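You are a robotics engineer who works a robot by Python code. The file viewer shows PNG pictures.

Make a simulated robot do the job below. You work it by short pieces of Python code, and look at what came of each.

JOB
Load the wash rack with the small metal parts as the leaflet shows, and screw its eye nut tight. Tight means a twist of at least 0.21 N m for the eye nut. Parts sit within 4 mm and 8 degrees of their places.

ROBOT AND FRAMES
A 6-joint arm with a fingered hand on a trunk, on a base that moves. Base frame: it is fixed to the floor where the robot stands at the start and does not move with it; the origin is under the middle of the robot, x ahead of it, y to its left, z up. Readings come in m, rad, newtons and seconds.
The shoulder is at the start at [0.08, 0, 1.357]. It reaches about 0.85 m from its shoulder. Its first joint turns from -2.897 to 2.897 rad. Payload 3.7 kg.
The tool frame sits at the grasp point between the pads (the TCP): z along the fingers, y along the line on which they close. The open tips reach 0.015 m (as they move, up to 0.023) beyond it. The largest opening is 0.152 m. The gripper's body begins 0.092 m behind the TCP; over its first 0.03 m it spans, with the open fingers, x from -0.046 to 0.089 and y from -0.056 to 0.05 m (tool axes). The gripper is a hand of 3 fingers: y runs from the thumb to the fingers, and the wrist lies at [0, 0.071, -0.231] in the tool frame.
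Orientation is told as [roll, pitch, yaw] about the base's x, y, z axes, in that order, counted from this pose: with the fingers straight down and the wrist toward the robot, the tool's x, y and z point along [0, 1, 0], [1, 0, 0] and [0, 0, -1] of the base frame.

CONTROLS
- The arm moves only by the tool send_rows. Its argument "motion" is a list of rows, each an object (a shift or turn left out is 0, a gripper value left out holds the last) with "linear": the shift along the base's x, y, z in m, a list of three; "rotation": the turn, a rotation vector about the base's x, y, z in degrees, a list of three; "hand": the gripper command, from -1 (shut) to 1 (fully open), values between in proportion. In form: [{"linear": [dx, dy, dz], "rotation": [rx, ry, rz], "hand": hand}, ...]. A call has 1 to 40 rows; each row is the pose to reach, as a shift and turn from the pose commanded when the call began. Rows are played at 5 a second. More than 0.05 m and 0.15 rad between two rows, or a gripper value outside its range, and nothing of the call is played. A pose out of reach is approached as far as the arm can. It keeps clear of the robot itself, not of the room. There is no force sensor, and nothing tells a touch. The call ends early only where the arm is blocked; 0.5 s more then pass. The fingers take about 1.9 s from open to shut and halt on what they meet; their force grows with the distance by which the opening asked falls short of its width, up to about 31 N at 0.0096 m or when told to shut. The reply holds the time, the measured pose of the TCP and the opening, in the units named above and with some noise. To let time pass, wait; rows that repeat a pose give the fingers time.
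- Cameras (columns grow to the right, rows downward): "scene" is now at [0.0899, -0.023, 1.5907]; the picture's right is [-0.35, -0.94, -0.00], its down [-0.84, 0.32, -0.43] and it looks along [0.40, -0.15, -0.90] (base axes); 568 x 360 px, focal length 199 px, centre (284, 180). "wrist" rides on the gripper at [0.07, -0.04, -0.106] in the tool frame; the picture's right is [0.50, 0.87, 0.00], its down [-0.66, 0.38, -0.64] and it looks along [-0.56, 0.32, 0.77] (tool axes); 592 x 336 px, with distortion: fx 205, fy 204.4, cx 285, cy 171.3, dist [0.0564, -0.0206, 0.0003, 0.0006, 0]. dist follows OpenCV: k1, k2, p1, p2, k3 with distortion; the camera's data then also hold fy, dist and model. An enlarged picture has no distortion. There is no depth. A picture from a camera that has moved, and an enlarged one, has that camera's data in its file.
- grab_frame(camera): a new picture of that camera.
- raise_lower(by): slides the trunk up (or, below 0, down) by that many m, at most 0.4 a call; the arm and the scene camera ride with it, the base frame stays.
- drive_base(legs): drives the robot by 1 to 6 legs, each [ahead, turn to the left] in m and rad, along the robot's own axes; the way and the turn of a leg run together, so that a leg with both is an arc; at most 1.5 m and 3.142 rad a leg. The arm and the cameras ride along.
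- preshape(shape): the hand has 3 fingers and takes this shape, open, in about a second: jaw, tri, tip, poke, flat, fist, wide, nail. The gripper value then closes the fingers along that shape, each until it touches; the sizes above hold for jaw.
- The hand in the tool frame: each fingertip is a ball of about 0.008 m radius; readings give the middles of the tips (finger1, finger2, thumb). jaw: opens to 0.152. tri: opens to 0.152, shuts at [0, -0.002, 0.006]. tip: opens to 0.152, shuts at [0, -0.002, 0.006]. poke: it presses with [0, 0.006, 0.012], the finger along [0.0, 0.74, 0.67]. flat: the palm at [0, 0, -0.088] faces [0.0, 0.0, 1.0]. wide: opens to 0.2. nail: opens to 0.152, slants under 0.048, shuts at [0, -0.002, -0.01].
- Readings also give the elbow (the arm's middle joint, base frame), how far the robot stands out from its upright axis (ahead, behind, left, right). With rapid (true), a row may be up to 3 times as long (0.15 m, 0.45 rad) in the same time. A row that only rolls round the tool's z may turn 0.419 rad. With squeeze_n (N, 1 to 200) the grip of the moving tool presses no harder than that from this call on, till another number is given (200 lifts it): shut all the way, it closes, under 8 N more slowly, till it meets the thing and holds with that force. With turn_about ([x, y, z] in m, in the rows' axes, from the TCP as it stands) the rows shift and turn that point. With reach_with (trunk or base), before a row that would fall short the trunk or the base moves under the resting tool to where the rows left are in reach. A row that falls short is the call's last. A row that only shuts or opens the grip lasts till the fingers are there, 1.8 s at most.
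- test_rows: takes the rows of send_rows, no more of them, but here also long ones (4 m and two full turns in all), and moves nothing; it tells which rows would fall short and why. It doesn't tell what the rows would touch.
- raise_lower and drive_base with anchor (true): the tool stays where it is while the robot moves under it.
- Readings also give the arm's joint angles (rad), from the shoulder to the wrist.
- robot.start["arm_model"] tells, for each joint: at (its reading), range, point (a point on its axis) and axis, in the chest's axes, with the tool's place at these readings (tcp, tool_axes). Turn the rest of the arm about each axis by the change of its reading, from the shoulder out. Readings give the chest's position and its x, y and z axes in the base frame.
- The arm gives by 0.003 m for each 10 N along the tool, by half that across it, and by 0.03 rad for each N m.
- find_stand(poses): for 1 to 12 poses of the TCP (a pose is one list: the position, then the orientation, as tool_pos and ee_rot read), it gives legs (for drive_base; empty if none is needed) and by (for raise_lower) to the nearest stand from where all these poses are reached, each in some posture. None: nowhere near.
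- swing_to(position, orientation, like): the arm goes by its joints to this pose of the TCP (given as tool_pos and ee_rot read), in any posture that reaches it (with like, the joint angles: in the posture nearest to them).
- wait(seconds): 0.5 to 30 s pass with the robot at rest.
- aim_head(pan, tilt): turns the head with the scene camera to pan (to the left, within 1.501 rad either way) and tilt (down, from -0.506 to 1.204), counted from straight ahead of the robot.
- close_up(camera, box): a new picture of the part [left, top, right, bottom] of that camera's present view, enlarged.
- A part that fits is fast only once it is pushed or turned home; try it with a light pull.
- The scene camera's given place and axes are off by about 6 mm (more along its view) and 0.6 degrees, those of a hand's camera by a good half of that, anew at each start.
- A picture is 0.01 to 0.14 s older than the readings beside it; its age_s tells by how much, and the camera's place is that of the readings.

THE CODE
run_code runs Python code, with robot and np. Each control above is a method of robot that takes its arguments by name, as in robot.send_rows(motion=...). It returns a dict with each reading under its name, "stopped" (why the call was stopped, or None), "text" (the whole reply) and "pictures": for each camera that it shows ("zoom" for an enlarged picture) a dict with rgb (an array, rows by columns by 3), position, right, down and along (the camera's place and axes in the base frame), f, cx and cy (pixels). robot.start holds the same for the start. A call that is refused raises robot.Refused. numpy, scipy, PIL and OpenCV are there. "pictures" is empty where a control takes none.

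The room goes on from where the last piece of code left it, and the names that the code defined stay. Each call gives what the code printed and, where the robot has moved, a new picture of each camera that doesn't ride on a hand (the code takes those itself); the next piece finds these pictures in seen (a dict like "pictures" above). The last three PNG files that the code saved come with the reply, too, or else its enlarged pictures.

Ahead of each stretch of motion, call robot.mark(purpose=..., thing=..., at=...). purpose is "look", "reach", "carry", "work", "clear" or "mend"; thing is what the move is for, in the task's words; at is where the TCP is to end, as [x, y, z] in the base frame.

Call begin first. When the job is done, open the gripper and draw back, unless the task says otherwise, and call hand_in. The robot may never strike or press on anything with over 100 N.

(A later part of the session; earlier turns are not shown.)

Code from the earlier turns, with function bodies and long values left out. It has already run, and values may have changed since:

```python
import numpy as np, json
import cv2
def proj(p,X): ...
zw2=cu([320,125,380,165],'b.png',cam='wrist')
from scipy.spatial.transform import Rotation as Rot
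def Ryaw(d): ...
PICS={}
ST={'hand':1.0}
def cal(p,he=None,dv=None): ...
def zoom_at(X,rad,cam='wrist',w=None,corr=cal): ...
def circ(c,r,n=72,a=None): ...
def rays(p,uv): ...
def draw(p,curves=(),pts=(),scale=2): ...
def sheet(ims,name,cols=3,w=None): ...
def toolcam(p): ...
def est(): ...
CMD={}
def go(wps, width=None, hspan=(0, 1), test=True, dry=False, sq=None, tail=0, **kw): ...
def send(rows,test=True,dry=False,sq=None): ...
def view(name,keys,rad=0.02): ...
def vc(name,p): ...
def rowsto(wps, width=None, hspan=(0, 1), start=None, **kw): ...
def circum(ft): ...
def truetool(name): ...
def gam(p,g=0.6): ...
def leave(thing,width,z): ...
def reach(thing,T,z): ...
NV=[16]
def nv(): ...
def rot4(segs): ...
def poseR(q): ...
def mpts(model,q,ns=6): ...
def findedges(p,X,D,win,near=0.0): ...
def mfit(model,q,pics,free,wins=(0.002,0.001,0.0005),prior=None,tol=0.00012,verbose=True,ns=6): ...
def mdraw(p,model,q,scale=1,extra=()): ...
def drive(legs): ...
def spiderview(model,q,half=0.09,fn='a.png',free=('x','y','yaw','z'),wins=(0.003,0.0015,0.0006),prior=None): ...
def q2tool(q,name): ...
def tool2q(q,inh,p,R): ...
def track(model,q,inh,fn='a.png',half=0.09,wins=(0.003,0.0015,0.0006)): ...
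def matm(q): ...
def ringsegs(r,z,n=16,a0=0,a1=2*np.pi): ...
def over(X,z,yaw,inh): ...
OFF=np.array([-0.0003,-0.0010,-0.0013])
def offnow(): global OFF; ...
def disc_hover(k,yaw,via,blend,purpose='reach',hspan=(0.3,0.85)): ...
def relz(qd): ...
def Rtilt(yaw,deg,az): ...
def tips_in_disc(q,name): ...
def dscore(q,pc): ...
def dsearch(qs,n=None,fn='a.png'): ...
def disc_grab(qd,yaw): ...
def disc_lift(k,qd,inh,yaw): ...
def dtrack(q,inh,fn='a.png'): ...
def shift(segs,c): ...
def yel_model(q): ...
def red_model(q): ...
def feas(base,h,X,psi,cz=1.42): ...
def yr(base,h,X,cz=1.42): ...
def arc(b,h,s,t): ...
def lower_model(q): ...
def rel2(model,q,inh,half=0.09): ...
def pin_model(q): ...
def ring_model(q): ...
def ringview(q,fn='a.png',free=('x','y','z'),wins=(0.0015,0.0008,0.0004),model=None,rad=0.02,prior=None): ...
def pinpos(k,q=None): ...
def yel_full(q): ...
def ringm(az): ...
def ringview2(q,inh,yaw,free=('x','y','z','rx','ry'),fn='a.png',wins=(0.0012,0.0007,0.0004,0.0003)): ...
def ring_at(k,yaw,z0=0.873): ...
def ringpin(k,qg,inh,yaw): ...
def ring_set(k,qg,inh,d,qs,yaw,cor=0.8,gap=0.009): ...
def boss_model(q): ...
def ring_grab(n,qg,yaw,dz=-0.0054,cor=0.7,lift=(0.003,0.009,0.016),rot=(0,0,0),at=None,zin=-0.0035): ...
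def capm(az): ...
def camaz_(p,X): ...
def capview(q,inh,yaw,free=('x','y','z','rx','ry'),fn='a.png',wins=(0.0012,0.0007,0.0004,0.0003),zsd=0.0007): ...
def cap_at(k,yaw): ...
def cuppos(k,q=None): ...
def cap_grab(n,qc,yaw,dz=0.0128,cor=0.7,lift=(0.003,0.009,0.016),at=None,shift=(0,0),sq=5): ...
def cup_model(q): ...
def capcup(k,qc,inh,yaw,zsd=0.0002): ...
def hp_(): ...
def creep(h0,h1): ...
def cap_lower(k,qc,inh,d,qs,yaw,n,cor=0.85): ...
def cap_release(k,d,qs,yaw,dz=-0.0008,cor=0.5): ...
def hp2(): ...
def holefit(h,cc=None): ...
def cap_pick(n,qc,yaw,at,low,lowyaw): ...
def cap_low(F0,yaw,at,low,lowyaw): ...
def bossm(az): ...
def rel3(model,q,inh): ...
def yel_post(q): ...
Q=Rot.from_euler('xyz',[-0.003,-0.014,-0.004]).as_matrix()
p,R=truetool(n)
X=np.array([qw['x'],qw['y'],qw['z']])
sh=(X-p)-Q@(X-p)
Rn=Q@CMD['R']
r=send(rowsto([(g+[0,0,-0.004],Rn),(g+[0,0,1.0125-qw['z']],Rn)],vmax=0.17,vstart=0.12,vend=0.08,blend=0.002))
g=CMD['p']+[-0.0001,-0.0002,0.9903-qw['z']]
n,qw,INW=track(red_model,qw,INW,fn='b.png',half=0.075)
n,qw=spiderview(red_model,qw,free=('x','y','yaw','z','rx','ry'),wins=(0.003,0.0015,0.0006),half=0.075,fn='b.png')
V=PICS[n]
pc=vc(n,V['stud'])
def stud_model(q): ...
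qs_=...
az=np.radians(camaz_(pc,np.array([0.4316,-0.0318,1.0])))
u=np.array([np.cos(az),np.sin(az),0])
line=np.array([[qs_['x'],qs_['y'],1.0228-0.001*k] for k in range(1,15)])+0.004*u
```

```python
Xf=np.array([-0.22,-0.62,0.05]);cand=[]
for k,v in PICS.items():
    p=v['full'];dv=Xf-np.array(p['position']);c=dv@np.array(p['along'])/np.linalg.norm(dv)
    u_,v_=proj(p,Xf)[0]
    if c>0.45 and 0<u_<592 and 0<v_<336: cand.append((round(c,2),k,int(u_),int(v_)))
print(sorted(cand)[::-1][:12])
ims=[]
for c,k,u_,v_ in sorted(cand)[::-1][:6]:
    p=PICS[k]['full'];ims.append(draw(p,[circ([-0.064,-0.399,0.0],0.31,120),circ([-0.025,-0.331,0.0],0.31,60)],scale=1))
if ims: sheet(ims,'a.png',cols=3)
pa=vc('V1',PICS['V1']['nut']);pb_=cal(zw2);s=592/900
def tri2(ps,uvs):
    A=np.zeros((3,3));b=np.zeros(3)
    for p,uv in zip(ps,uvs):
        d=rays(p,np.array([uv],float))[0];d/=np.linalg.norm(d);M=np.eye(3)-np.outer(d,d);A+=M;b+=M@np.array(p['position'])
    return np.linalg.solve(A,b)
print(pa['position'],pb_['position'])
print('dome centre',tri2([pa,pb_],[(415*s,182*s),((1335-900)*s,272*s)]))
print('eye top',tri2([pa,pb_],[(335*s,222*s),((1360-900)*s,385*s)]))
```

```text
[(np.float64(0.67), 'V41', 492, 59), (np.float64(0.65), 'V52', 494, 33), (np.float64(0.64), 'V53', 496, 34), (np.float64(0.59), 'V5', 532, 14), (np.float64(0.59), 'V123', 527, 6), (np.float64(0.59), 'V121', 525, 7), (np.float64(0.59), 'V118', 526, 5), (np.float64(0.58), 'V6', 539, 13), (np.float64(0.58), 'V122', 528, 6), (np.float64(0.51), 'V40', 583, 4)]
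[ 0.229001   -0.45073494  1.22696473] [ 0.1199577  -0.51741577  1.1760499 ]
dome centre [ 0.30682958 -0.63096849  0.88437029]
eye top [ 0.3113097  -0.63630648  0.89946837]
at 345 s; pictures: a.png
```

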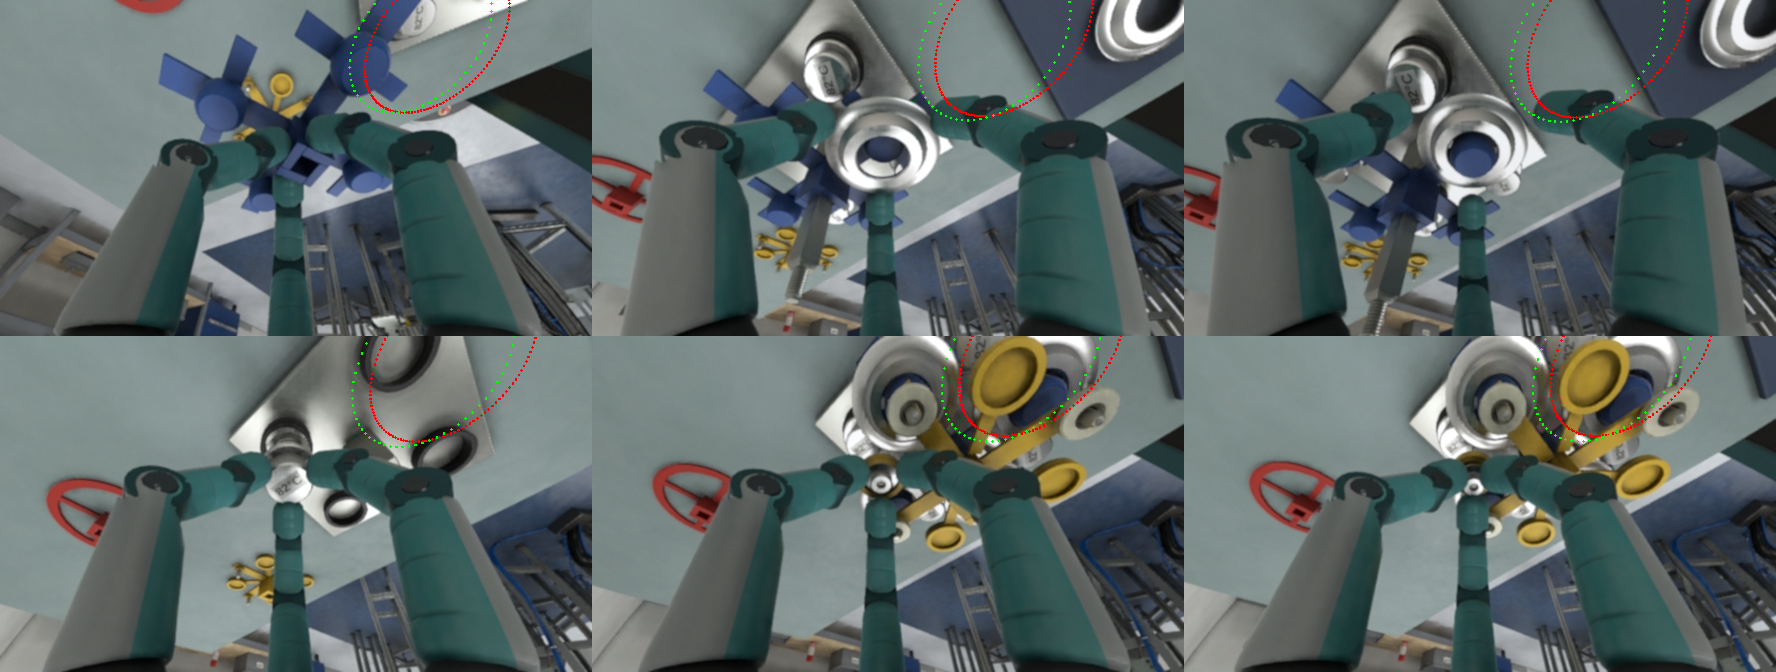

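```python
pics={}
for k,v in list(globals().items()):
    if isinstance(v,dict) and 'rgb' in v and 'position' in v and v['rgb'].shape[0] in (360,336) and v['f']<260: pics[k]=v
for k in ('V1',): pics[k]=PICS[k]['full']
for k,v in robot.start['pictures'].items(): pics['start_'+k]=v
ims=[]
for k,p in pics.items():
    if p['position'][0]<0.26:
        cs=[circ([-0.064,-0.399,0.0],0.31,120),circ([-0.025,-0.331,0.0],0.31,60)]
        cs=[c[(c-np.array(p['position']))@np.array(p['along'])>0.3] for c in cs]
        print(k,np.round(p['position'],2),np.round(p['along'],2));ims.append(draw(p,[c for c in cs if len(c)],scale=1))
sheet(ims[:12],'a.png',cols=3)
```

```text
S0 [ 0.09 -0.02  1.59] [ 0.4  -0.15 -0.9 ]
W0 [ 0.12 -0.51  1.18] [ 0.32 -0.56 -0.77]
V1 [ 0.22 -0.45  1.23] [ 0.63  0.13 -0.77]
start_scene [ 0.09 -0.02  1.59] [ 0.4  -0.15 -0.9 ]
start_wrist [ 0.12 -0.51  1.18] [ 0.32 -0.56 -0.77]
at 345 s; pictures: a.png
```

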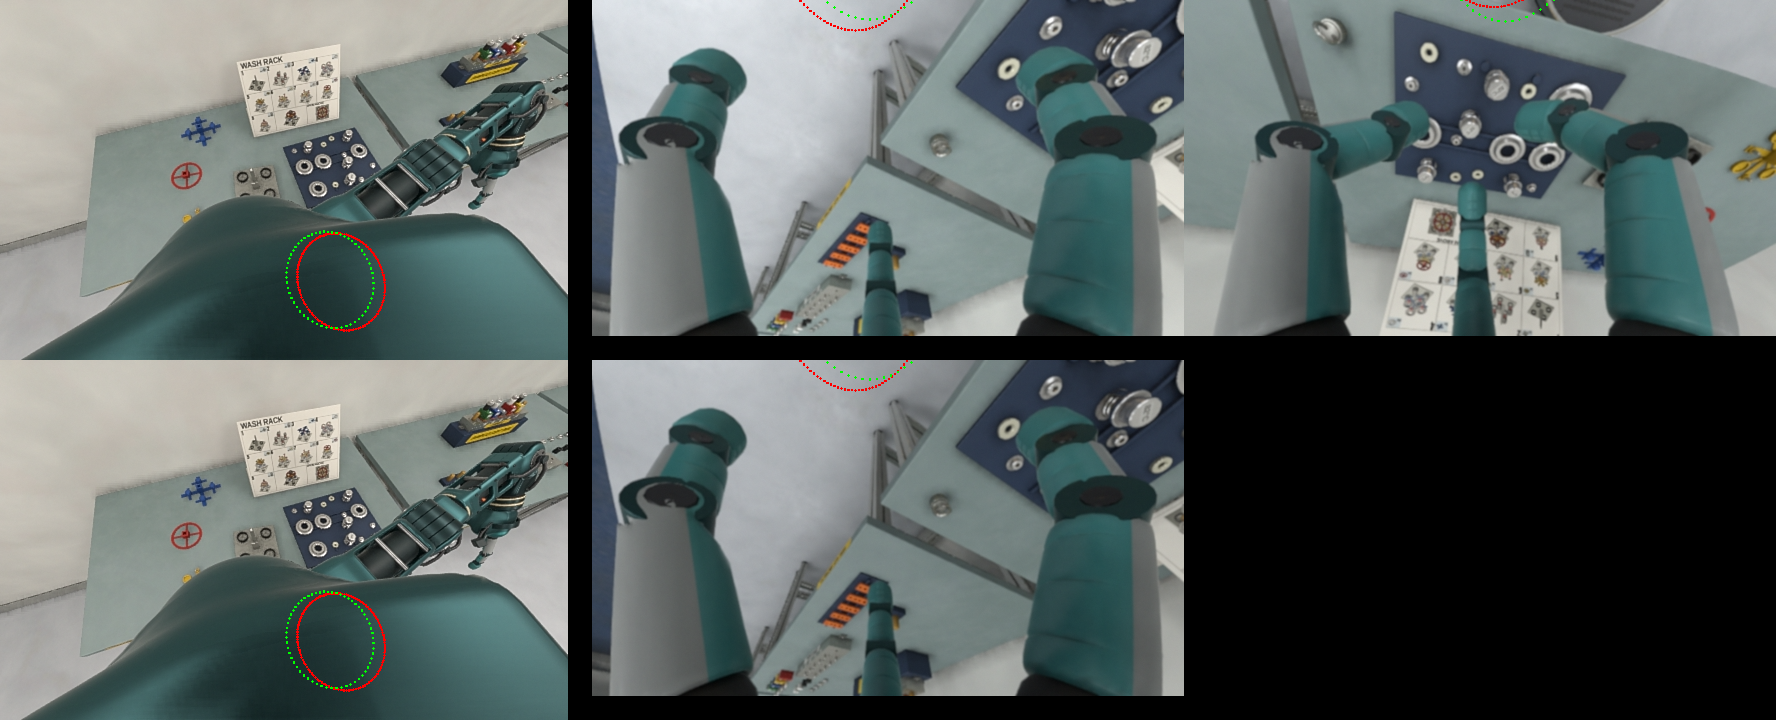

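```python
a=CMD['p'].copy()
r=go([((a[0],a[1]-0.001,1.035),Rot.from_rotvec(0.6*Rot.from_matrix(Ryaw(170)@CMD['R'].T).as_rotvec()).as_matrix()@CMD['R']),((a[0]-0.002,a[1]-0.006,1.052),168)],vmax=0.45,vstart=0.2,vend=0.25,blend=0.01)
if r:
    n,qw=spiderview(red_model,dict(qw,rx=0,ry=0.02),free=('x','y','yaw','z','rx','ry'),wins=(0.003,0.0015,0.0006),half=0.085,fn='a.png');print(ST['last']['fingertips'])
```

```text
t 346.0 rows 4 stopped None | tcp [ 0.4427 -0.0379  1.0499] rpy [1.0000e-01 1.2000e-01 1.6833e+02] | off mm [ 0.1  1.9 -2.1] | w 0.0429 chest 1.419
    3 readings - cmd: [-0.6  1.1 -0.7] [ 0.2  2.6 -2.6] [ 0.8  1.9 -2.9]
{'x': 430.83, 'y': -30.24, 'yaw': -8.68, 'z': 990.82, 'rx': 0.14, 'ry': 0.04} inl 239 / 368
V146
[[0.0264, 0.0139, 0.0068], [-0.0258, 0.015, 0.0062], [-0.0005, -0.0283, 0.0063]]
at 346 s; pictures: scene, a.png
```

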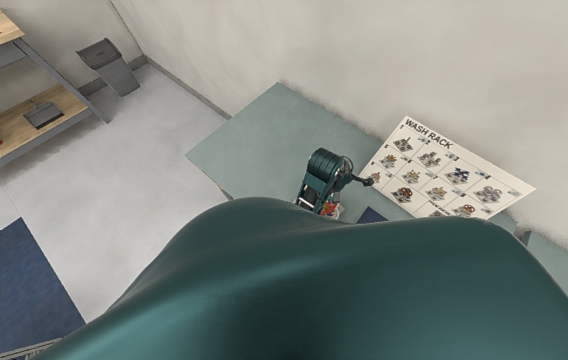

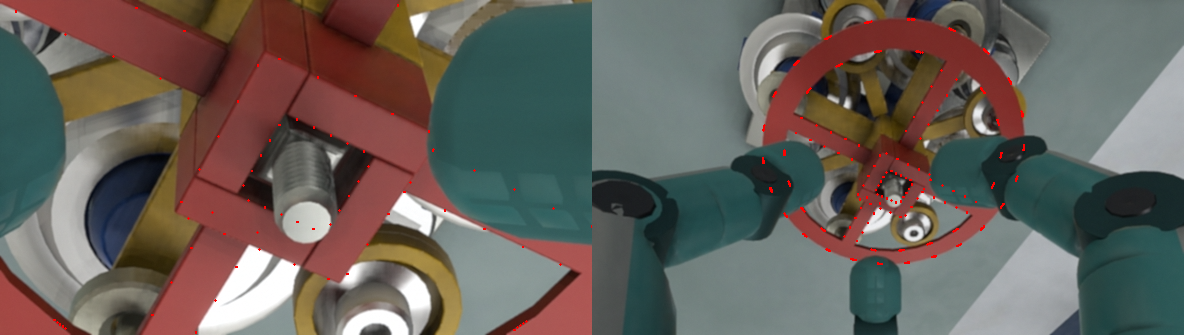

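```python
QWS=dict(qw);V=PICS[n];V['stud']=zoom_at([0.4312,-0.031,1.018],0.013,w=V['full']);pc=vc(n,V['stud'])
qs2=mfit(stud_model,dict(x=0.431,y=-0.0305,z=1.0228,yaw=0,r=0.00276),[pc],['x','y'],wins=(0.0015,0.0007,0.0004),ns=2)
print('stud-wheel',round((qs2['x']-qw['x'])*1000,2),round((qs2['y']-qw['y'])*1000,2));nW2=n
NUT=np.array([0.3068,-0.631,0.8648]);reach('eye nut',NUT,0.878)
drive([[-0.28,0.0]]);offnow()
yaw=120;T=over(NUT,0.93,yaw,np.zeros(3));a=CMD['p'].copy()
r=go([((T[0],T[1]+0.02,0.965),yaw+2),(T,yaw)],width=0.048,hspan=(0.3,0.6),blend=0.025,vmax=1,vend=0.2)
if r:
    n=nv();V=view(n,[]);V['nut']=zoom_at(NUT+[0,0,0.018],0.028,w=V['full']);sheet([V['nut']['rgb'],V['full']['rgb']],'a.png',cols=2,w=900)
```

```text
{'x': 431.37, 'y': -30.47} inl 32 / 32
stud-wheel 0.54 -0.23
t 348.6 stopped None base [-0.0657 -0.4     0.    ] 59.02 cmd [ 0.2943 -0.2876  1.052 ] [  0.     0.   167.93] est [ 0.2949 -0.2858  1.0504] [2.0000e-02 4.1000e-01 1.6822e+02]
t 351.3 rows 11 stopped None | tcp [ 0.3075 -0.6289  0.9297] rpy [  0.23   0.28 120.44] | off mm [ 1.   0.9 -1.9] | w 0.0476 chest 1.4192
    3 readings - cmd: [ 0.7 -0.2 -1.1] [ 1.5  1.6 -1.8] [ 0.9  1.2 -2.8]
at 351 s; pictures: scene, a.png
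```

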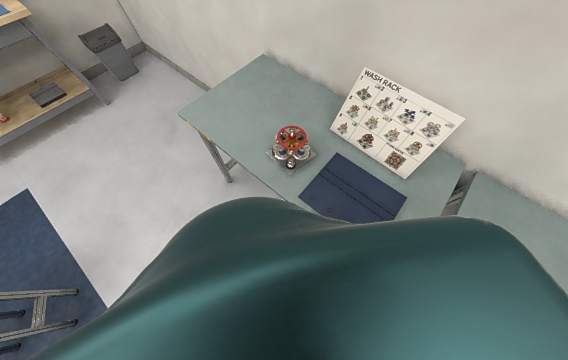

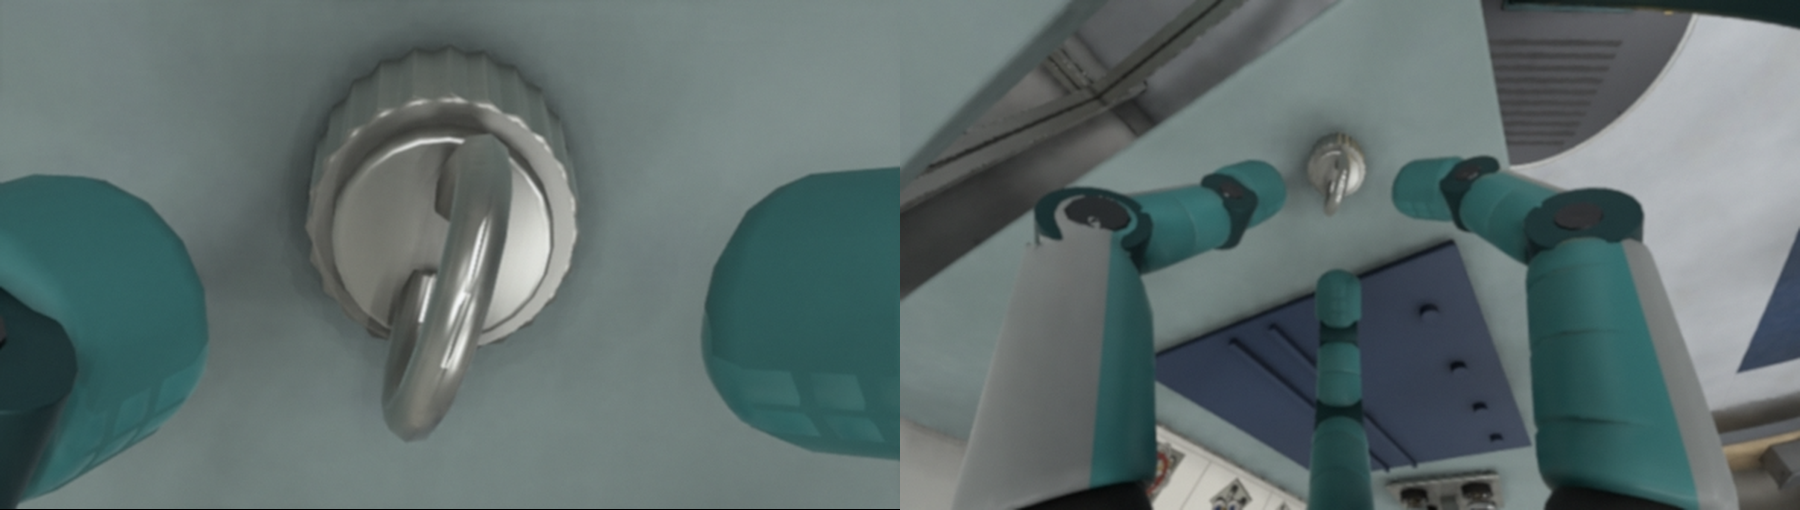

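```python
nN=n;pn=vc(n,V['nut'])
def nutm(az,eye=True,cam=None):
    a=np.radians(az)
    def m(q):
        aa=a-q['yaw']
        s=ringsegs(q['R'],0.0003,9,aa-1.05,aa+1.3)+ringsegs(q['R'],q['H'],24)+ringsegs(q['r2'],q['H2'],18)
        if eye:
            # silhouette of the eye torus seen from cam
            cl=poseR(q).T@(np.array(cam)-[q['x'],q['y'],q['z']])
            for t in np.radians(np.arange(-30,211,15)):
                c=np.array([q['Re']*np.cos(t),0,q['ze']+q['Re']*np.sin(t)]);tg=np.array([-np.sin(t),0,np.cos(t)]);v=cl-c;nn=np.cross(tg,v);nn/=np.linalg.norm(nn)
                for sg in (1,-1): s.append((c+sg*nn*q['rt']-tg*0.0008,c+sg*nn*q['rt']+tg*0.0008))
        return s
    return m
QN=dict(x=0.3068,y=-0.631,z=0.8648,yaw=np.radians(50),rx=0,ry=0,R=0.0158,H=0.016,r2=0.013,H2=0.019,Re=0.0135,ze=0.031,rt=0.003)
P3=[pn,pa,pb_];ms=[nutm(camaz_(p,NUT),True,p['position']) for p in P3]
sheet([draw(p,[mpts(m,QN,1)[0]],scale=1) for p,m in zip(P3,ms)],'a.png',cols=2,w=900)
```

```text
at 351 s; pictures: a.png
```

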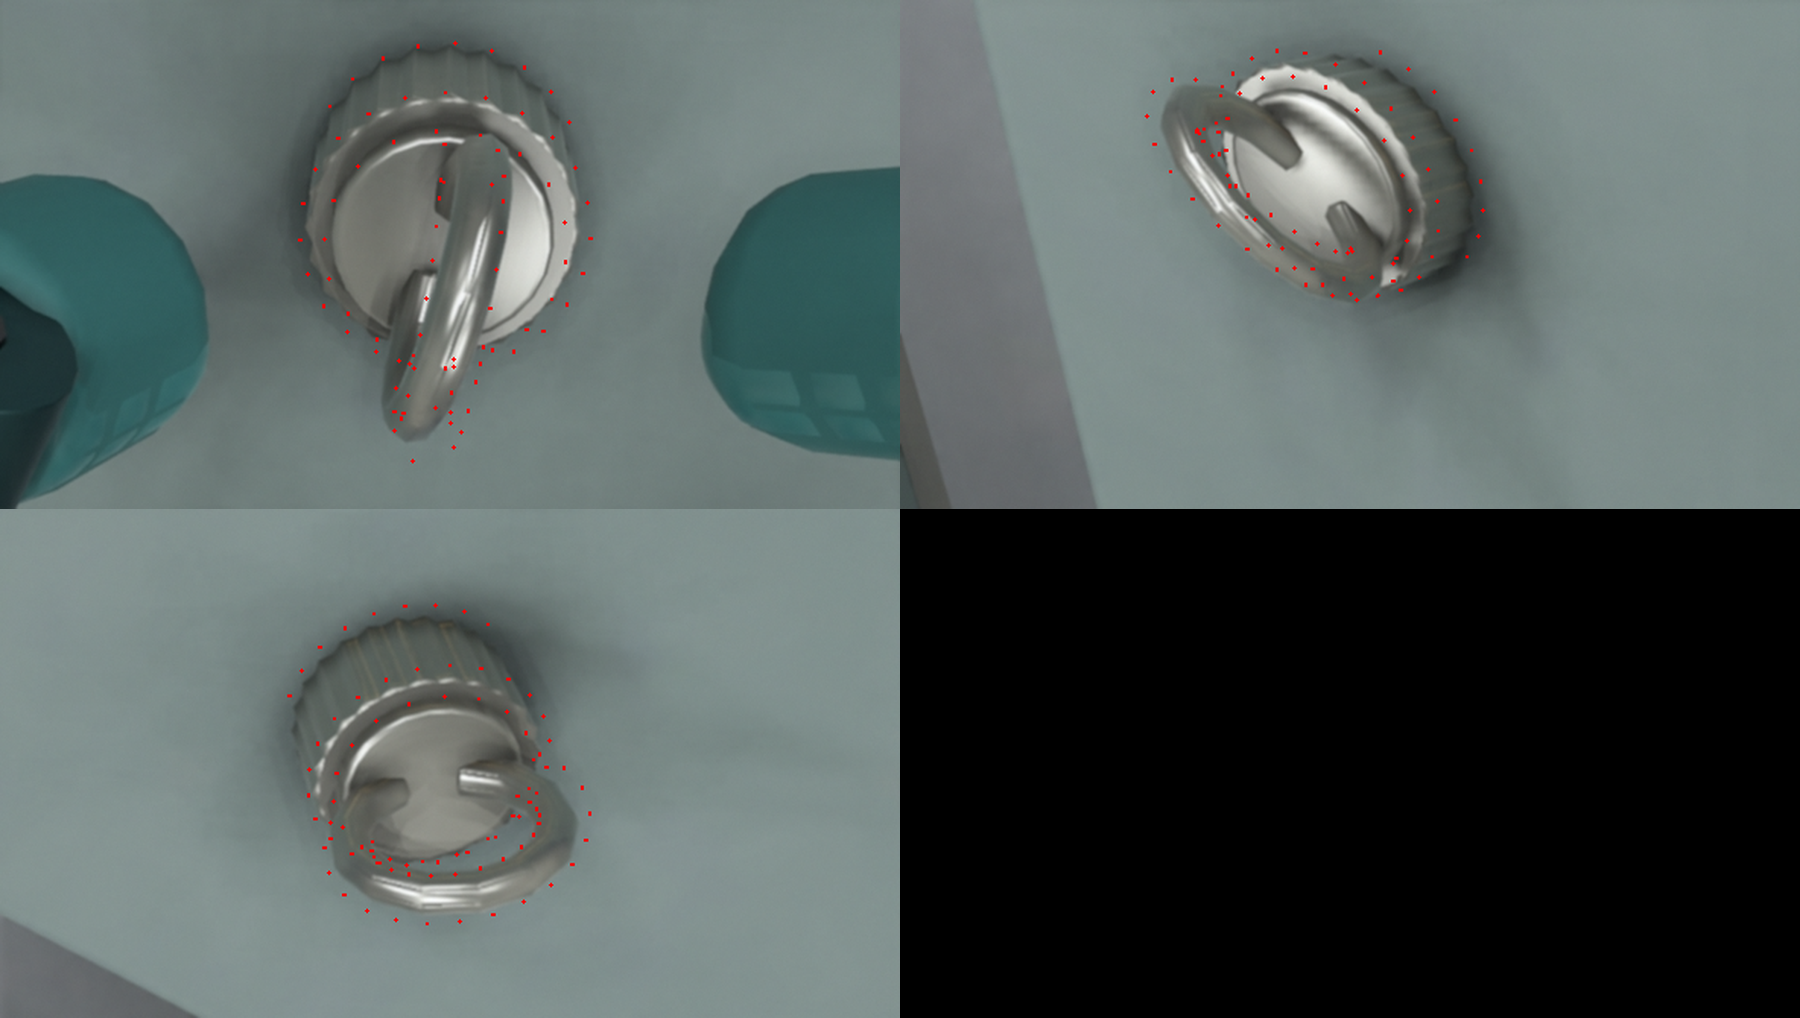

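```python
QN.update(R=0.0146,r2=0.012,Re=0.0125,rt=0.0025,H=0.016,H2=0.0195,ze=0.031,yaw=np.radians(48))
out=[]
for p,m in zip(P3,ms):
    q=mfit(m,QN,[p],['x','y','yaw'],wins=(0.0015,0.0008),ns=2,verbose=False)
    q=mfit(m,q,[p],['x','y','yaw','R','H','r2','H2','Re','ze','rt'],wins=(0.0009,0.0005),ns=2,prior={k:(QN[k],0.001) for k in('R','H','r2','H2','Re','ze','rt')});out.append(q)
sheet([draw(p,[mpts(m,q,1)[0]],scale=1) for p,m,q in zip(P3,ms,out)],'a.png',cols=2,w=900)
```

```text
{'x': 306.73, 'y': -631.71, 'yaw': 42.6, 'R': 14.43, 'H': 15.5, 'r2': 11.63, 'H2': 18.76, 'Re': 12.38, 'ze': 30.35, 'rt': 2.74} inl 119 / 164
{'x': 307.25, 'y': -630.96, 'yaw': 42.61, 'R': 14.24, 'H': 17.01, 'r2': 12.06, 'H2': 20.73, 'Re': 12.63, 'ze': 31.23, 'rt': 2.57} inl 116 / 165
{'x': 306.94, 'y': -631.42, 'yaw': 43.24, 'R': 14.29, 'H': 15.83, 'r2': 11.7, 'H2': 19.17, 'Re': 12.64, 'ze': 30.45, 'rt': 2.57} inl 119 / 167
at 351 s; pictures: a.png
```

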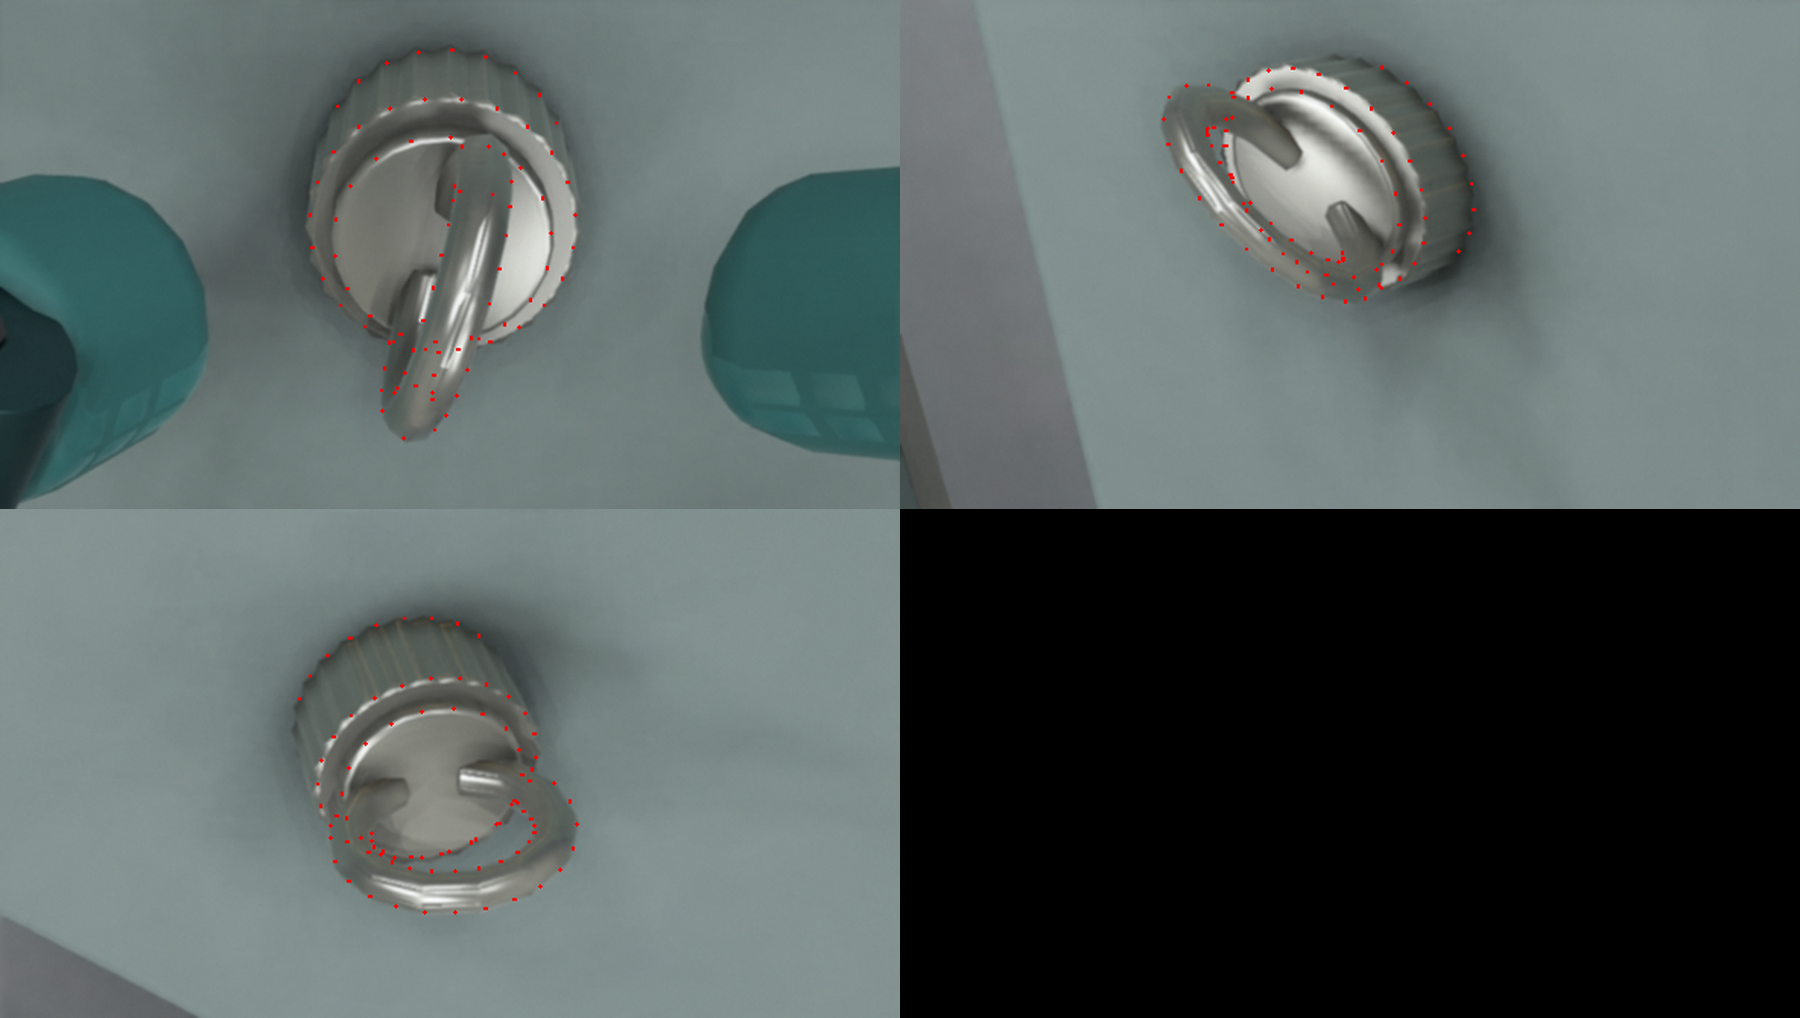

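```python
QN=dict(out[0]);QN.update(R=0.0144,H=0.0157,r2=0.0117,H2=0.019,Re=0.0125,ze=0.0304,rt=0.00265,x=0.3067,y=-0.6318)
def nutview(q,inh,free=('x','y','z','yaw','rx','ry'),fn='a.png',wins=(0.0015,0.0008,0.0005),zsd=0.001,scan=False,tsd=0.04):
    p,R=est();q0=tool2q(q,inh,p,R) if inh is not None else dict(q)
    n=nv();V=view(n,[]);X=np.array([q0['x'],q0['y'],q0['z']]);V['part']=zoom_at(X+[0,0,0.02],0.024,w=V['full']);pc=vc(n,V['part'])
    m=nutm(camaz_(pc,X),True,pc['position']);pr={}
    if 'z' in free: pr['z']=(q0['z'],zsd)
    if 'rx' in free: pr.update(rx=(q0['rx'],tsd),ry=(q0['ry'],tsd))
    if scan:
        mb=nutm(camaz_(pc,X),False);q0=mfit(mb,q0,[pc],['x','y'],wins=(0.002,0.001,0.0005),ns=2,verbose=False);best=[]
        for da in range(-90,90,6):
            qq=dict(q0);qq['yaw']+=np.radians(da);Xs,D=mpts(lambda q:m(q)[51:],qq,1);ok,E,nn,s=findedges(pc,Xs,D,0.0007,0.5);best.append((int(ok.sum()),-abs(da),da))
        print('scan',sorted(best)[::-1][:4]);q0['yaw']+=np.radians(max(best)[2])
    q2=mfit(m,q0,[pc],list(free),wins=wins,ns=2,prior=pr or None);i2=q2tool(q2,n)
    V['im']=draw(gam(pc,0.85),[mpts(m,q2,1)[0]],scale=1);sheet([V['im'],V['full']['rgb']],fn,cols=2,w=750)
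    print('  in tool',(i2[0]*1000).round(1),'w',ST['last']['gripper_width']);return n,q2,i2
p,R=truetool(nN);e=np.array([QN['x'],QN['y'],0])-p;g=CMD['p']+np.array([0.8*e[0],0.8*e[1],0.8775-p[2]])
send(rowsto([(g+[0,0,0.03],yaw),(g,yaw)],width=0.041,hspan=(0,0.4),vmax=0.4,vstart=0.2,vend=0.08,blend=0.01));print(ST['last']['fingertips'])
send([{'linear':[0,0,0],'rotation':[0,0,0],'hand':-1.0}],sq=10,test=False);print(ST['last']['fingertips'],circum(ST['last']['fingertips']))
n,qn,INN=nutview(QN,None,free=('x','y','yaw'),wins=(0.0025,0.0012,0.0006),fn='b.png')
if 0.02<ST['last']['gripper_width']<0.032:
    robot.mark(purpose='carry',thing='eye nut',at=[0.4315,-0.031,1.034])
    send([{'linear':[0,0,z],'rotation':[0,0,0]} for z in (0.004,0.011,0.019)]);print(ST['last']['fingertips'])
    n,qn,INN=nutview(qn,INN,zsd=0.0005)
```

```text
t 352.6 rows 5 stopped None | tcp [ 0.3057 -0.6312  0.8767] rpy [  0.28   0.28 120.43] | off mm [-0.1  0.9 -2.7] | w 0.0418 chest 1.4192
    3 readings - cmd: [-0.2  1.5 -1.5] [ 0.6  0.9 -3. ] [-0.7  0.2 -3.6]
[[0.0245, 0.0143, 0.0053], [-0.0246, 0.014, 0.0062], [0.0002, -0.0285, 0.0065]]
t 353.9 rows 1 stopped None | tcp [ 0.3058 -0.6314  0.8768] rpy [  0.29   0.33 120.41] | off mm [-0.   0.7 -2.6] | w 0.0252 chest 1.4192
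    3 readings - cmd: [-0.2  1.4 -1.4] [ 0.6  0.8 -2.9] [-0.4 -0.1 -3.3]
[[0.0168, 0.0093, 0.0066], [-0.0178, 0.0106, 0.0065], [0.0007, -0.0213, 0.007]] (array([-0.00090835, -0.00091832]), np.float64(0.02044503946690284))
{'x': 306.97, 'y': -630.84, 'yaw': 42.54} inl 68 / 149
  in tool [-1.3 -0.1 12. ] w 0.0252
t 355.0 rows 3 stopped None | tcp [ 0.3048 -0.63    0.8966] rpy [  0.29   0.37 120.45] | off mm [-1.1  2.1 -1.8] | w 0.0252 chest 1.4192
    3 readings - cmd: [-1.4  1.5 -0.4] [-0.3  2.8 -2.2] [-1.5  2.  -2.7]
[[0.0168, 0.0093, 0.0066], [-0.0184, 0.0091, 0.0058], [0.0007, -0.0213, 0.007]]
{'x': 305.28, 'y': -629.81, 'z': 884.74, 'yaw': 42.88, 'rx': -0.04, 'ry': 1.69} inl 105 / 155
  in tool [-0.6 -0.  11.9] w 0.0252
at 355 s; pictures: scene, b.png, a.png
```

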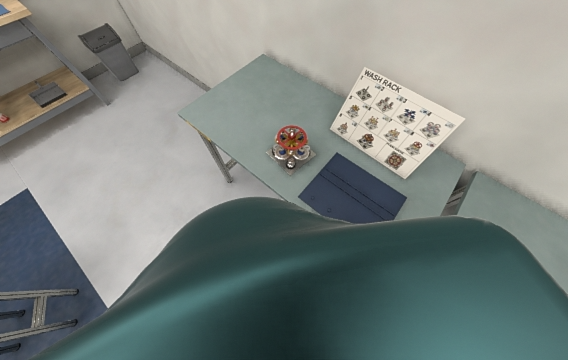

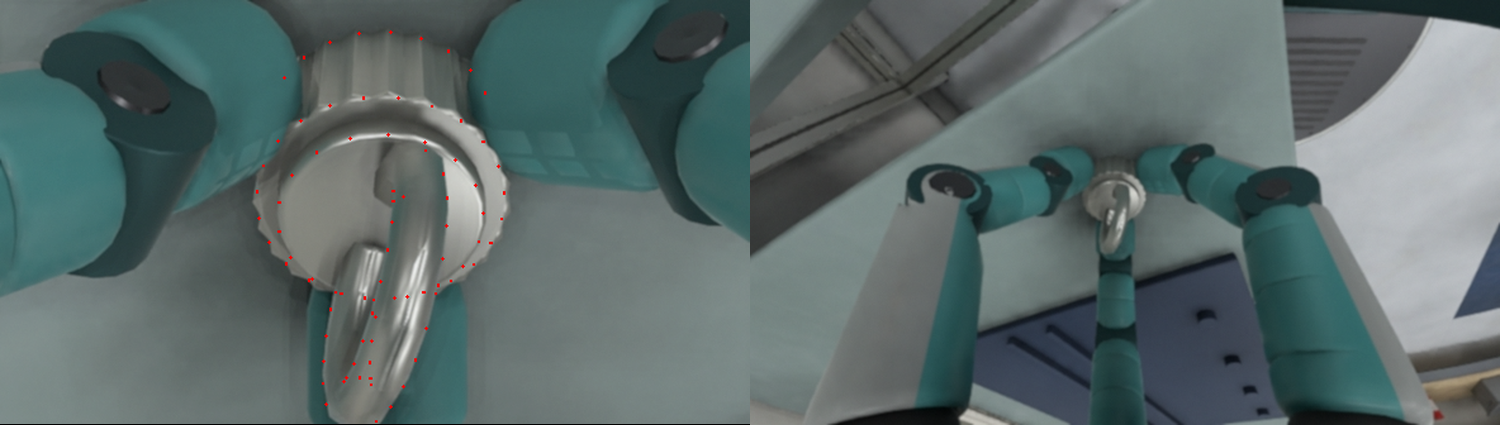

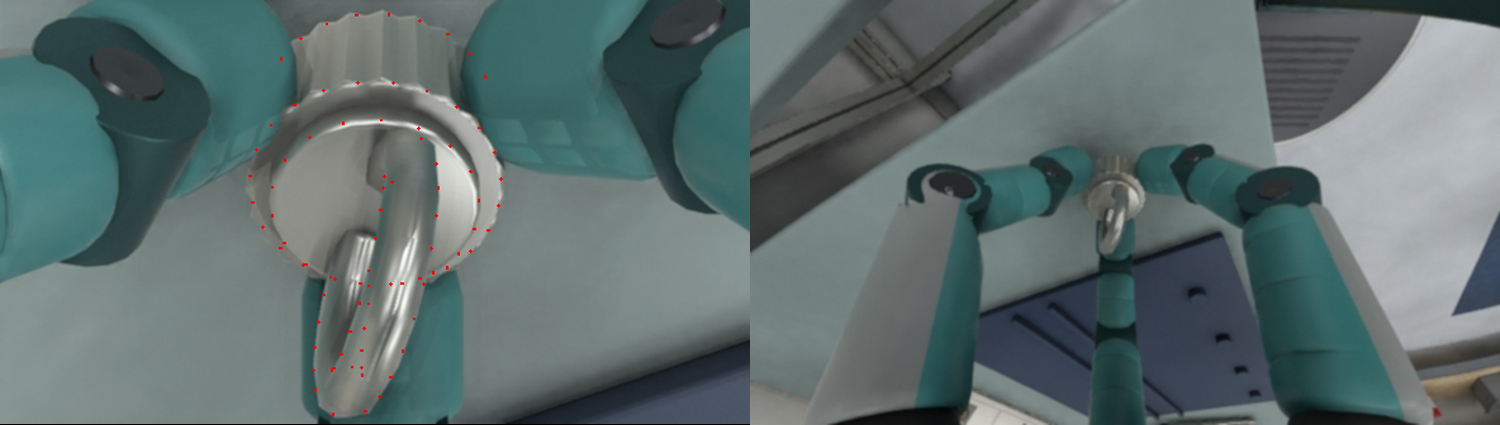

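```python
b2=np.array([-0.0657,-0.400]);h2=np.radians(59.02)
print([yr(b2,h2,(0.4315,-0.031,z),1.419) for z in (1.045,1.035,1.023)])
def nutstud(qn,inh,**kw):
    n,q2,i2=nutview(qn,inh,**kw);V=PICS[n]
    V['wheel']=zoom_at([0.4312,-0.031,0.992],0.075,w=V['full']);V['hub']=zoom_at([0.4312,-0.031,1.005],0.025,w=V['full'])
    ps=[vc(n,V['wheel']),vc(n,V['hub'])]
    qw=mfit(red_full,QWS,ps,['x','y','z','yaw'],wins=(0.0025,0.0012,0.0005),ns=4,prior={'z':(QWS['z'],0.001),'yaw':(QWS['yaw'],0.02)})
    S=np.array([qw['x']+0.0004,qw['y']-0.0001,qw['z']+0.032]);d=np.array([S[0]-q2['x'],S[1]-q2['y'],0])
    print('stud-nut mm',(d*1000).round(2),'nut bottom over hub top',round((q2['z']-qw['z']-qw['H'])*1000,2),'eye yaw',round(np.degrees(q2['yaw']),1),'wheel yaw',round(np.degrees(qw['yaw']),1))
    sheet([V['im'],mdraw(ps[0],red_full,qw),mdraw(ps[1],red_full,qw,extra=[circ(S,0.0028,16)]),V['full']['rgb']],kw.get('fn','a.png'),cols=2,w=750)
    return n,q2,i2,d,qw
def red_full(q): return red_model(q)+rot4([((q['a'],q['a'],0.004),(q['a'],q['a'],q['H']-0.002))])
QWS.update(rx=0,ry=0)
offnow();OFF=OFF+[0,0.002,0];yaw=200
T=over([0.4315,-0.0308],1.030,yaw,INN[0]);print(T)
r=go([((0.32,-0.56,0.96),126),((0.405,-0.13,1.05),186),((T[0],T[1],1.052),yaw),(T,yaw)],blend=[0.05,0.05,0.006],vmax=0.9,vstart=0.3,vend=0.1)
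if r: n,qn,INN,d,qw=nutstud(qn,INN,zsd=0.0004)
```

```text
[(102, 204), (93, 204), (96, 204)]
[ 0.43139044 -0.03217624  1.04406165]
t 359.3 rows 19 stopped None | tcp [ 0.432  -0.0296  1.0409] rpy [ 6.0000e-02  2.7000e-01 -1.5971e+02] | off mm [ 0.6  2.5 -3.2] | w 0.026 chest 1.4192
    3 readings - cmd: [ 1.6  3.2 -1.4] [ 0.4  3.  -4. ] [-0.1  1.5 -4.2]
{'x': 431.77, 'y': -29.03, 'z': 1028.2, 'yaw': 122.61, 'rx': -2.09, 'ry': -1.17} inl 88 / 153
  in tool [-0.7  0.1 12.7] w 0.026
{'x': 430.75, 'y': -31.11, 'z': 990.57, 'yaw': -8.85} inl 118 / 242
stud-nut mm [-0.62 -2.18  0.  ] nut bottom over hub top 17.69 eye yaw 122.6 wheel yaw -8.8
at 359 s; pictures: scene, a.png
```

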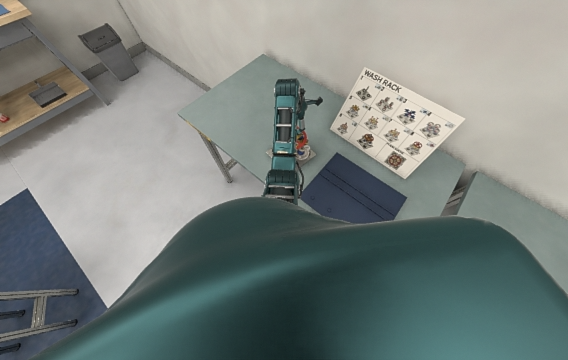

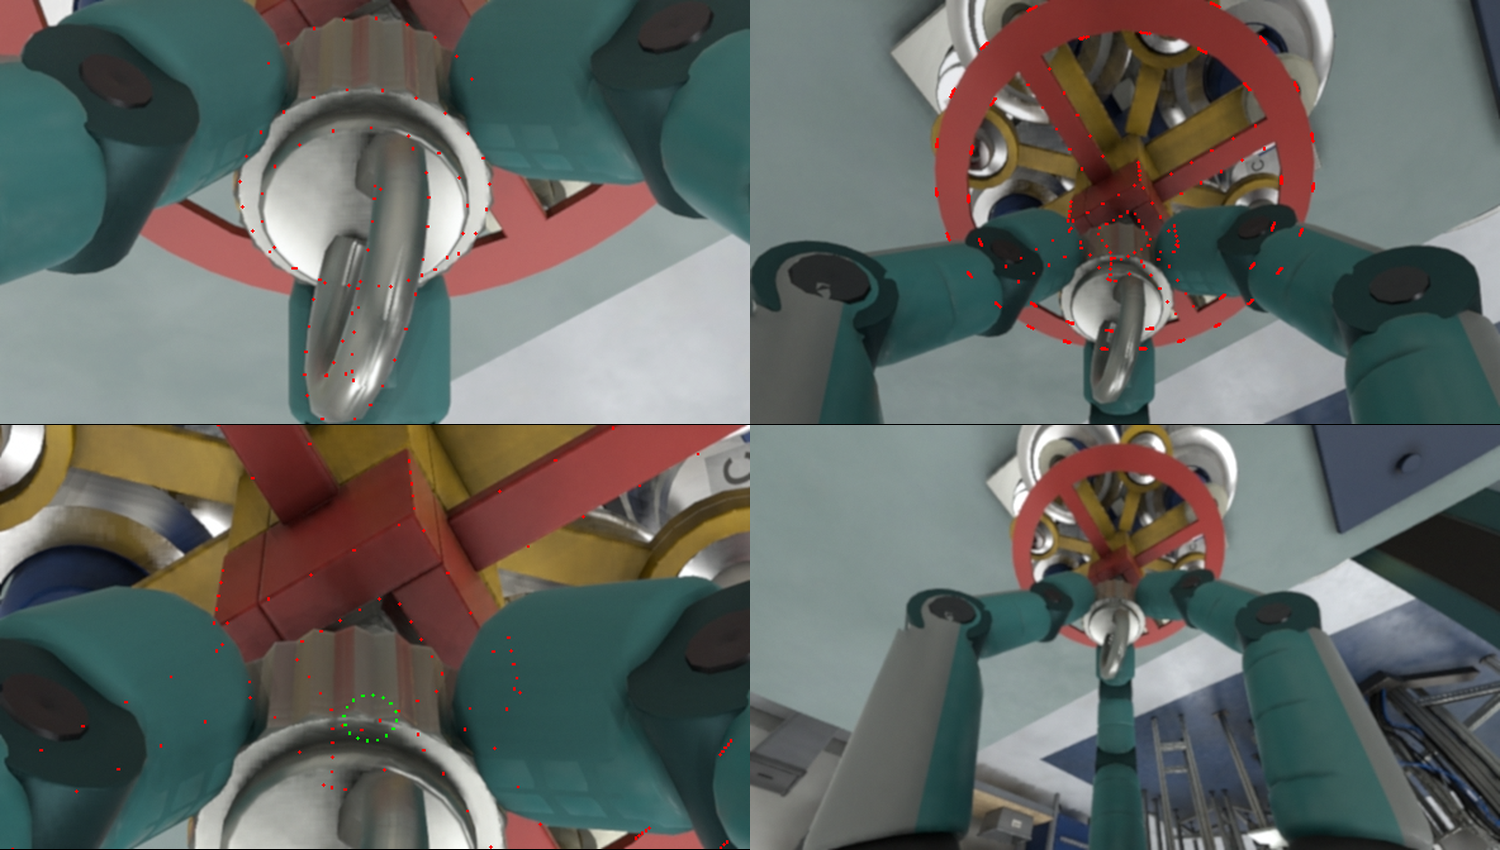

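```python
names=['V%d'%k for k in range(NV[0]-2,NV[0]+1)]
res=[]
for nm in names:
    p,R=truetool(nm);pc=vc(nm,PICS[nm]['part']);q0=tool2q(qn,(np.array([-0.001,0,0.012]),INN[1]),p,R);q0.update(rx=0,ry=0)
    X=np.array([q0['x'],q0['y'],q0['z']]);m=nutm(camaz_(pc,X),True,pc['position'])
    q=mfit(m,q0,[pc],['x','y','z','yaw','rx','ry'],wins=(0.0012,0.0008,0.0005,0.0004),ns=3,prior={'z':(q0['z'],0.0003)},verbose=False);i=q2tool(q,nm)
    print(nm,(i[0]*1000).round(2),'axis deg',np.degrees(i[1][:2,2]).round(2),'world',np.degrees([q['rx'],q['ry']]).round(2));res.append(i)
tcs=[toolcam(PICS[nm]['part']) for nm in names]
ims=[]
for tc in tcs:
    g=np.linspace(-0.024,0.024,480);e1=np.array([0.5,0.866,0]);e2=np.array([-0.866,0.5,0])
    X=(g[None,:,None]*e1+(g[:,None,None]*1.0+0.008)*e2+np.array([0,0,-0.004])).reshape(-1,3);uv=proj(tc,X).reshape(480,480,2).astype(np.float32)-0.5
    ims.append(cv2.cvtColor(cv2.remap(tc['rgb'],uv[...,0],uv[...,1],cv2.INTER_CUBIC),cv2.COLOR_RGB2GRAY))
sheet([np.dstack([ims[0],ims[1],ims[1]]),np.dstack([ims[0],ims[2],ims[2]])],'a.png',cols=2,w=800)
```

```text
V148 [-1.6   0.13 11.59] axis deg [ 2.1  -1.25] world [ 1.71 -1.1 ]
V149 [-0.51 -0.05 11.62] axis deg [-1.04 -1.32] world [0.14 1.63]
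V150 [-0.48  0.14 12.45] axis deg [-2.25 -0.2 ] world [-2.14 -0.87]
at 359 s; pictures: a.png
```

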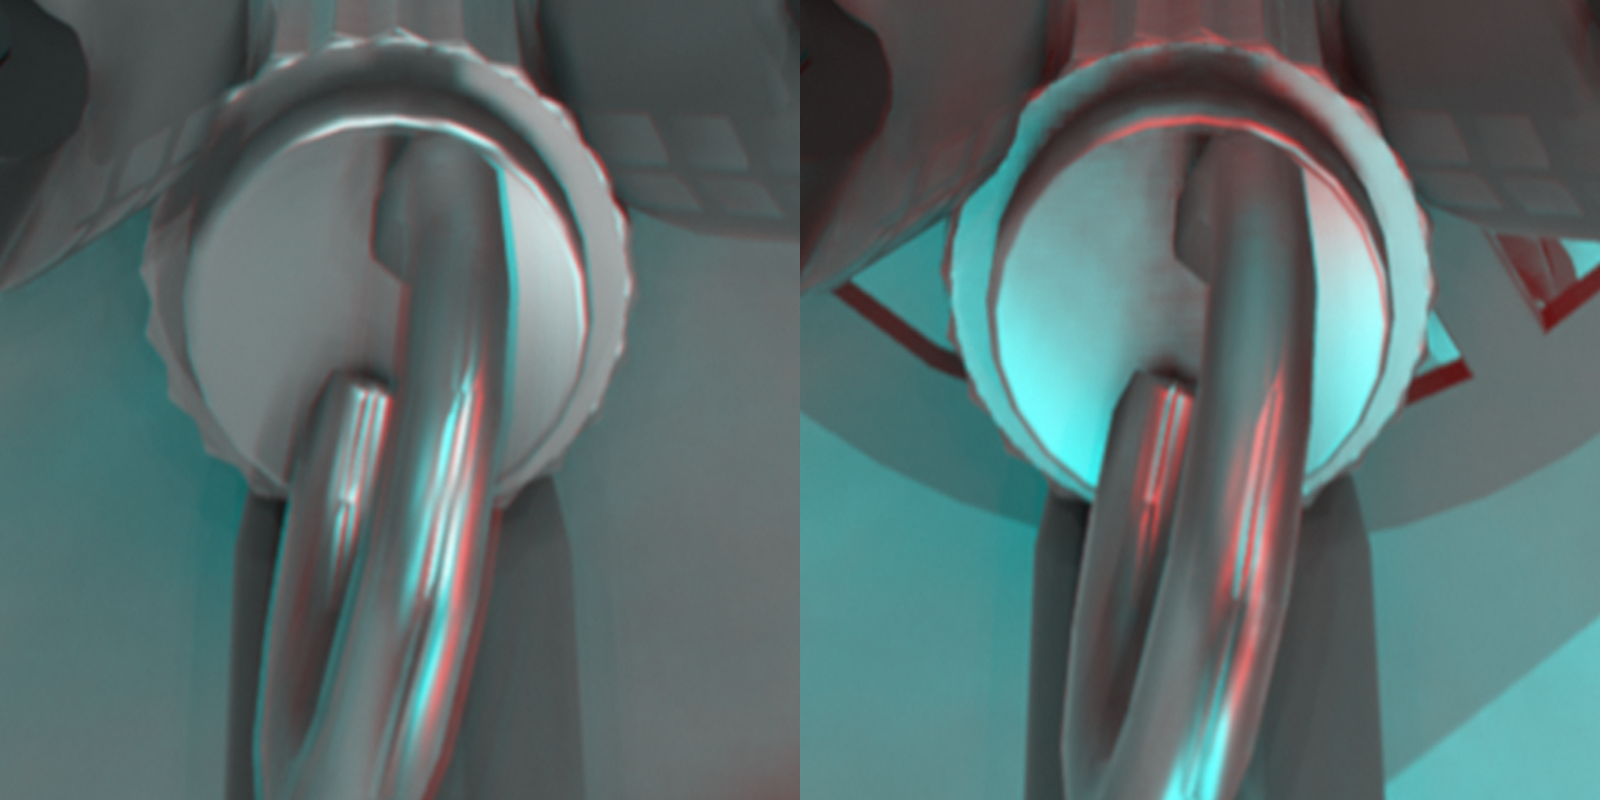

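```python
p,R=truetool(n)
def levelinh(pos,yawdeg,R): return (np.array(pos),R.T@Rot.from_euler('z',np.radians(yawdeg)).as_matrix())
INN=levelinh([-0.0011,0,0.012],122.6,R)
g=CMD['p']+np.array([-0.0005,-0.0023,0]);z0=p[2]-0.012
send(rowsto([(g+[0,0,-0.002],yaw),(g+[0,0,1.0208-z0],yaw)],vmax=0.07,vstart=0.07,vend=0.05,blend=0.001));print(ST['last']['fingertips'])
qn.update(rx=0,ry=0)
n,qn,I2,d,qw=nutstud(qn,INN,zsd=0.0003,free=('x','y','z','yaw'))
```

```text
t 360.6 rows 4 stopped None | tcp [ 0.4323 -0.0327  1.0343] rpy [-1.0000e-02  3.9000e-01 -1.5966e+02] | off mm [ 1.5  1.8 -1.6] | w 0.0261 chest 1.4192
    3 readings - cmd: [ 1.4  2.  -1.1] [ 2.5  2.  -1.6] [ 0.4  1.3 -2.2]
[[0.0168, 0.0093, 0.0066], [-0.0184, 0.0091, 0.0058], [-0.0003, -0.02, 0.0065]]
{'x': 432.38, 'y': -31.51, 'z': 1022.22, 'yaw': 122.96} inl 70 / 149
  in tool [-1.1 -0.4 12.1] w 0.0261
{'x': 431.38, 'y': -30.91, 'z': 991.15, 'yaw': -8.79} inl 118 / 223
stud-nut mm [-0.6  0.5  0. ] nut bottom over hub top 11.13 eye yaw 123.0 wheel yaw -8.8
at 361 s; pictures: scene, a.png
```

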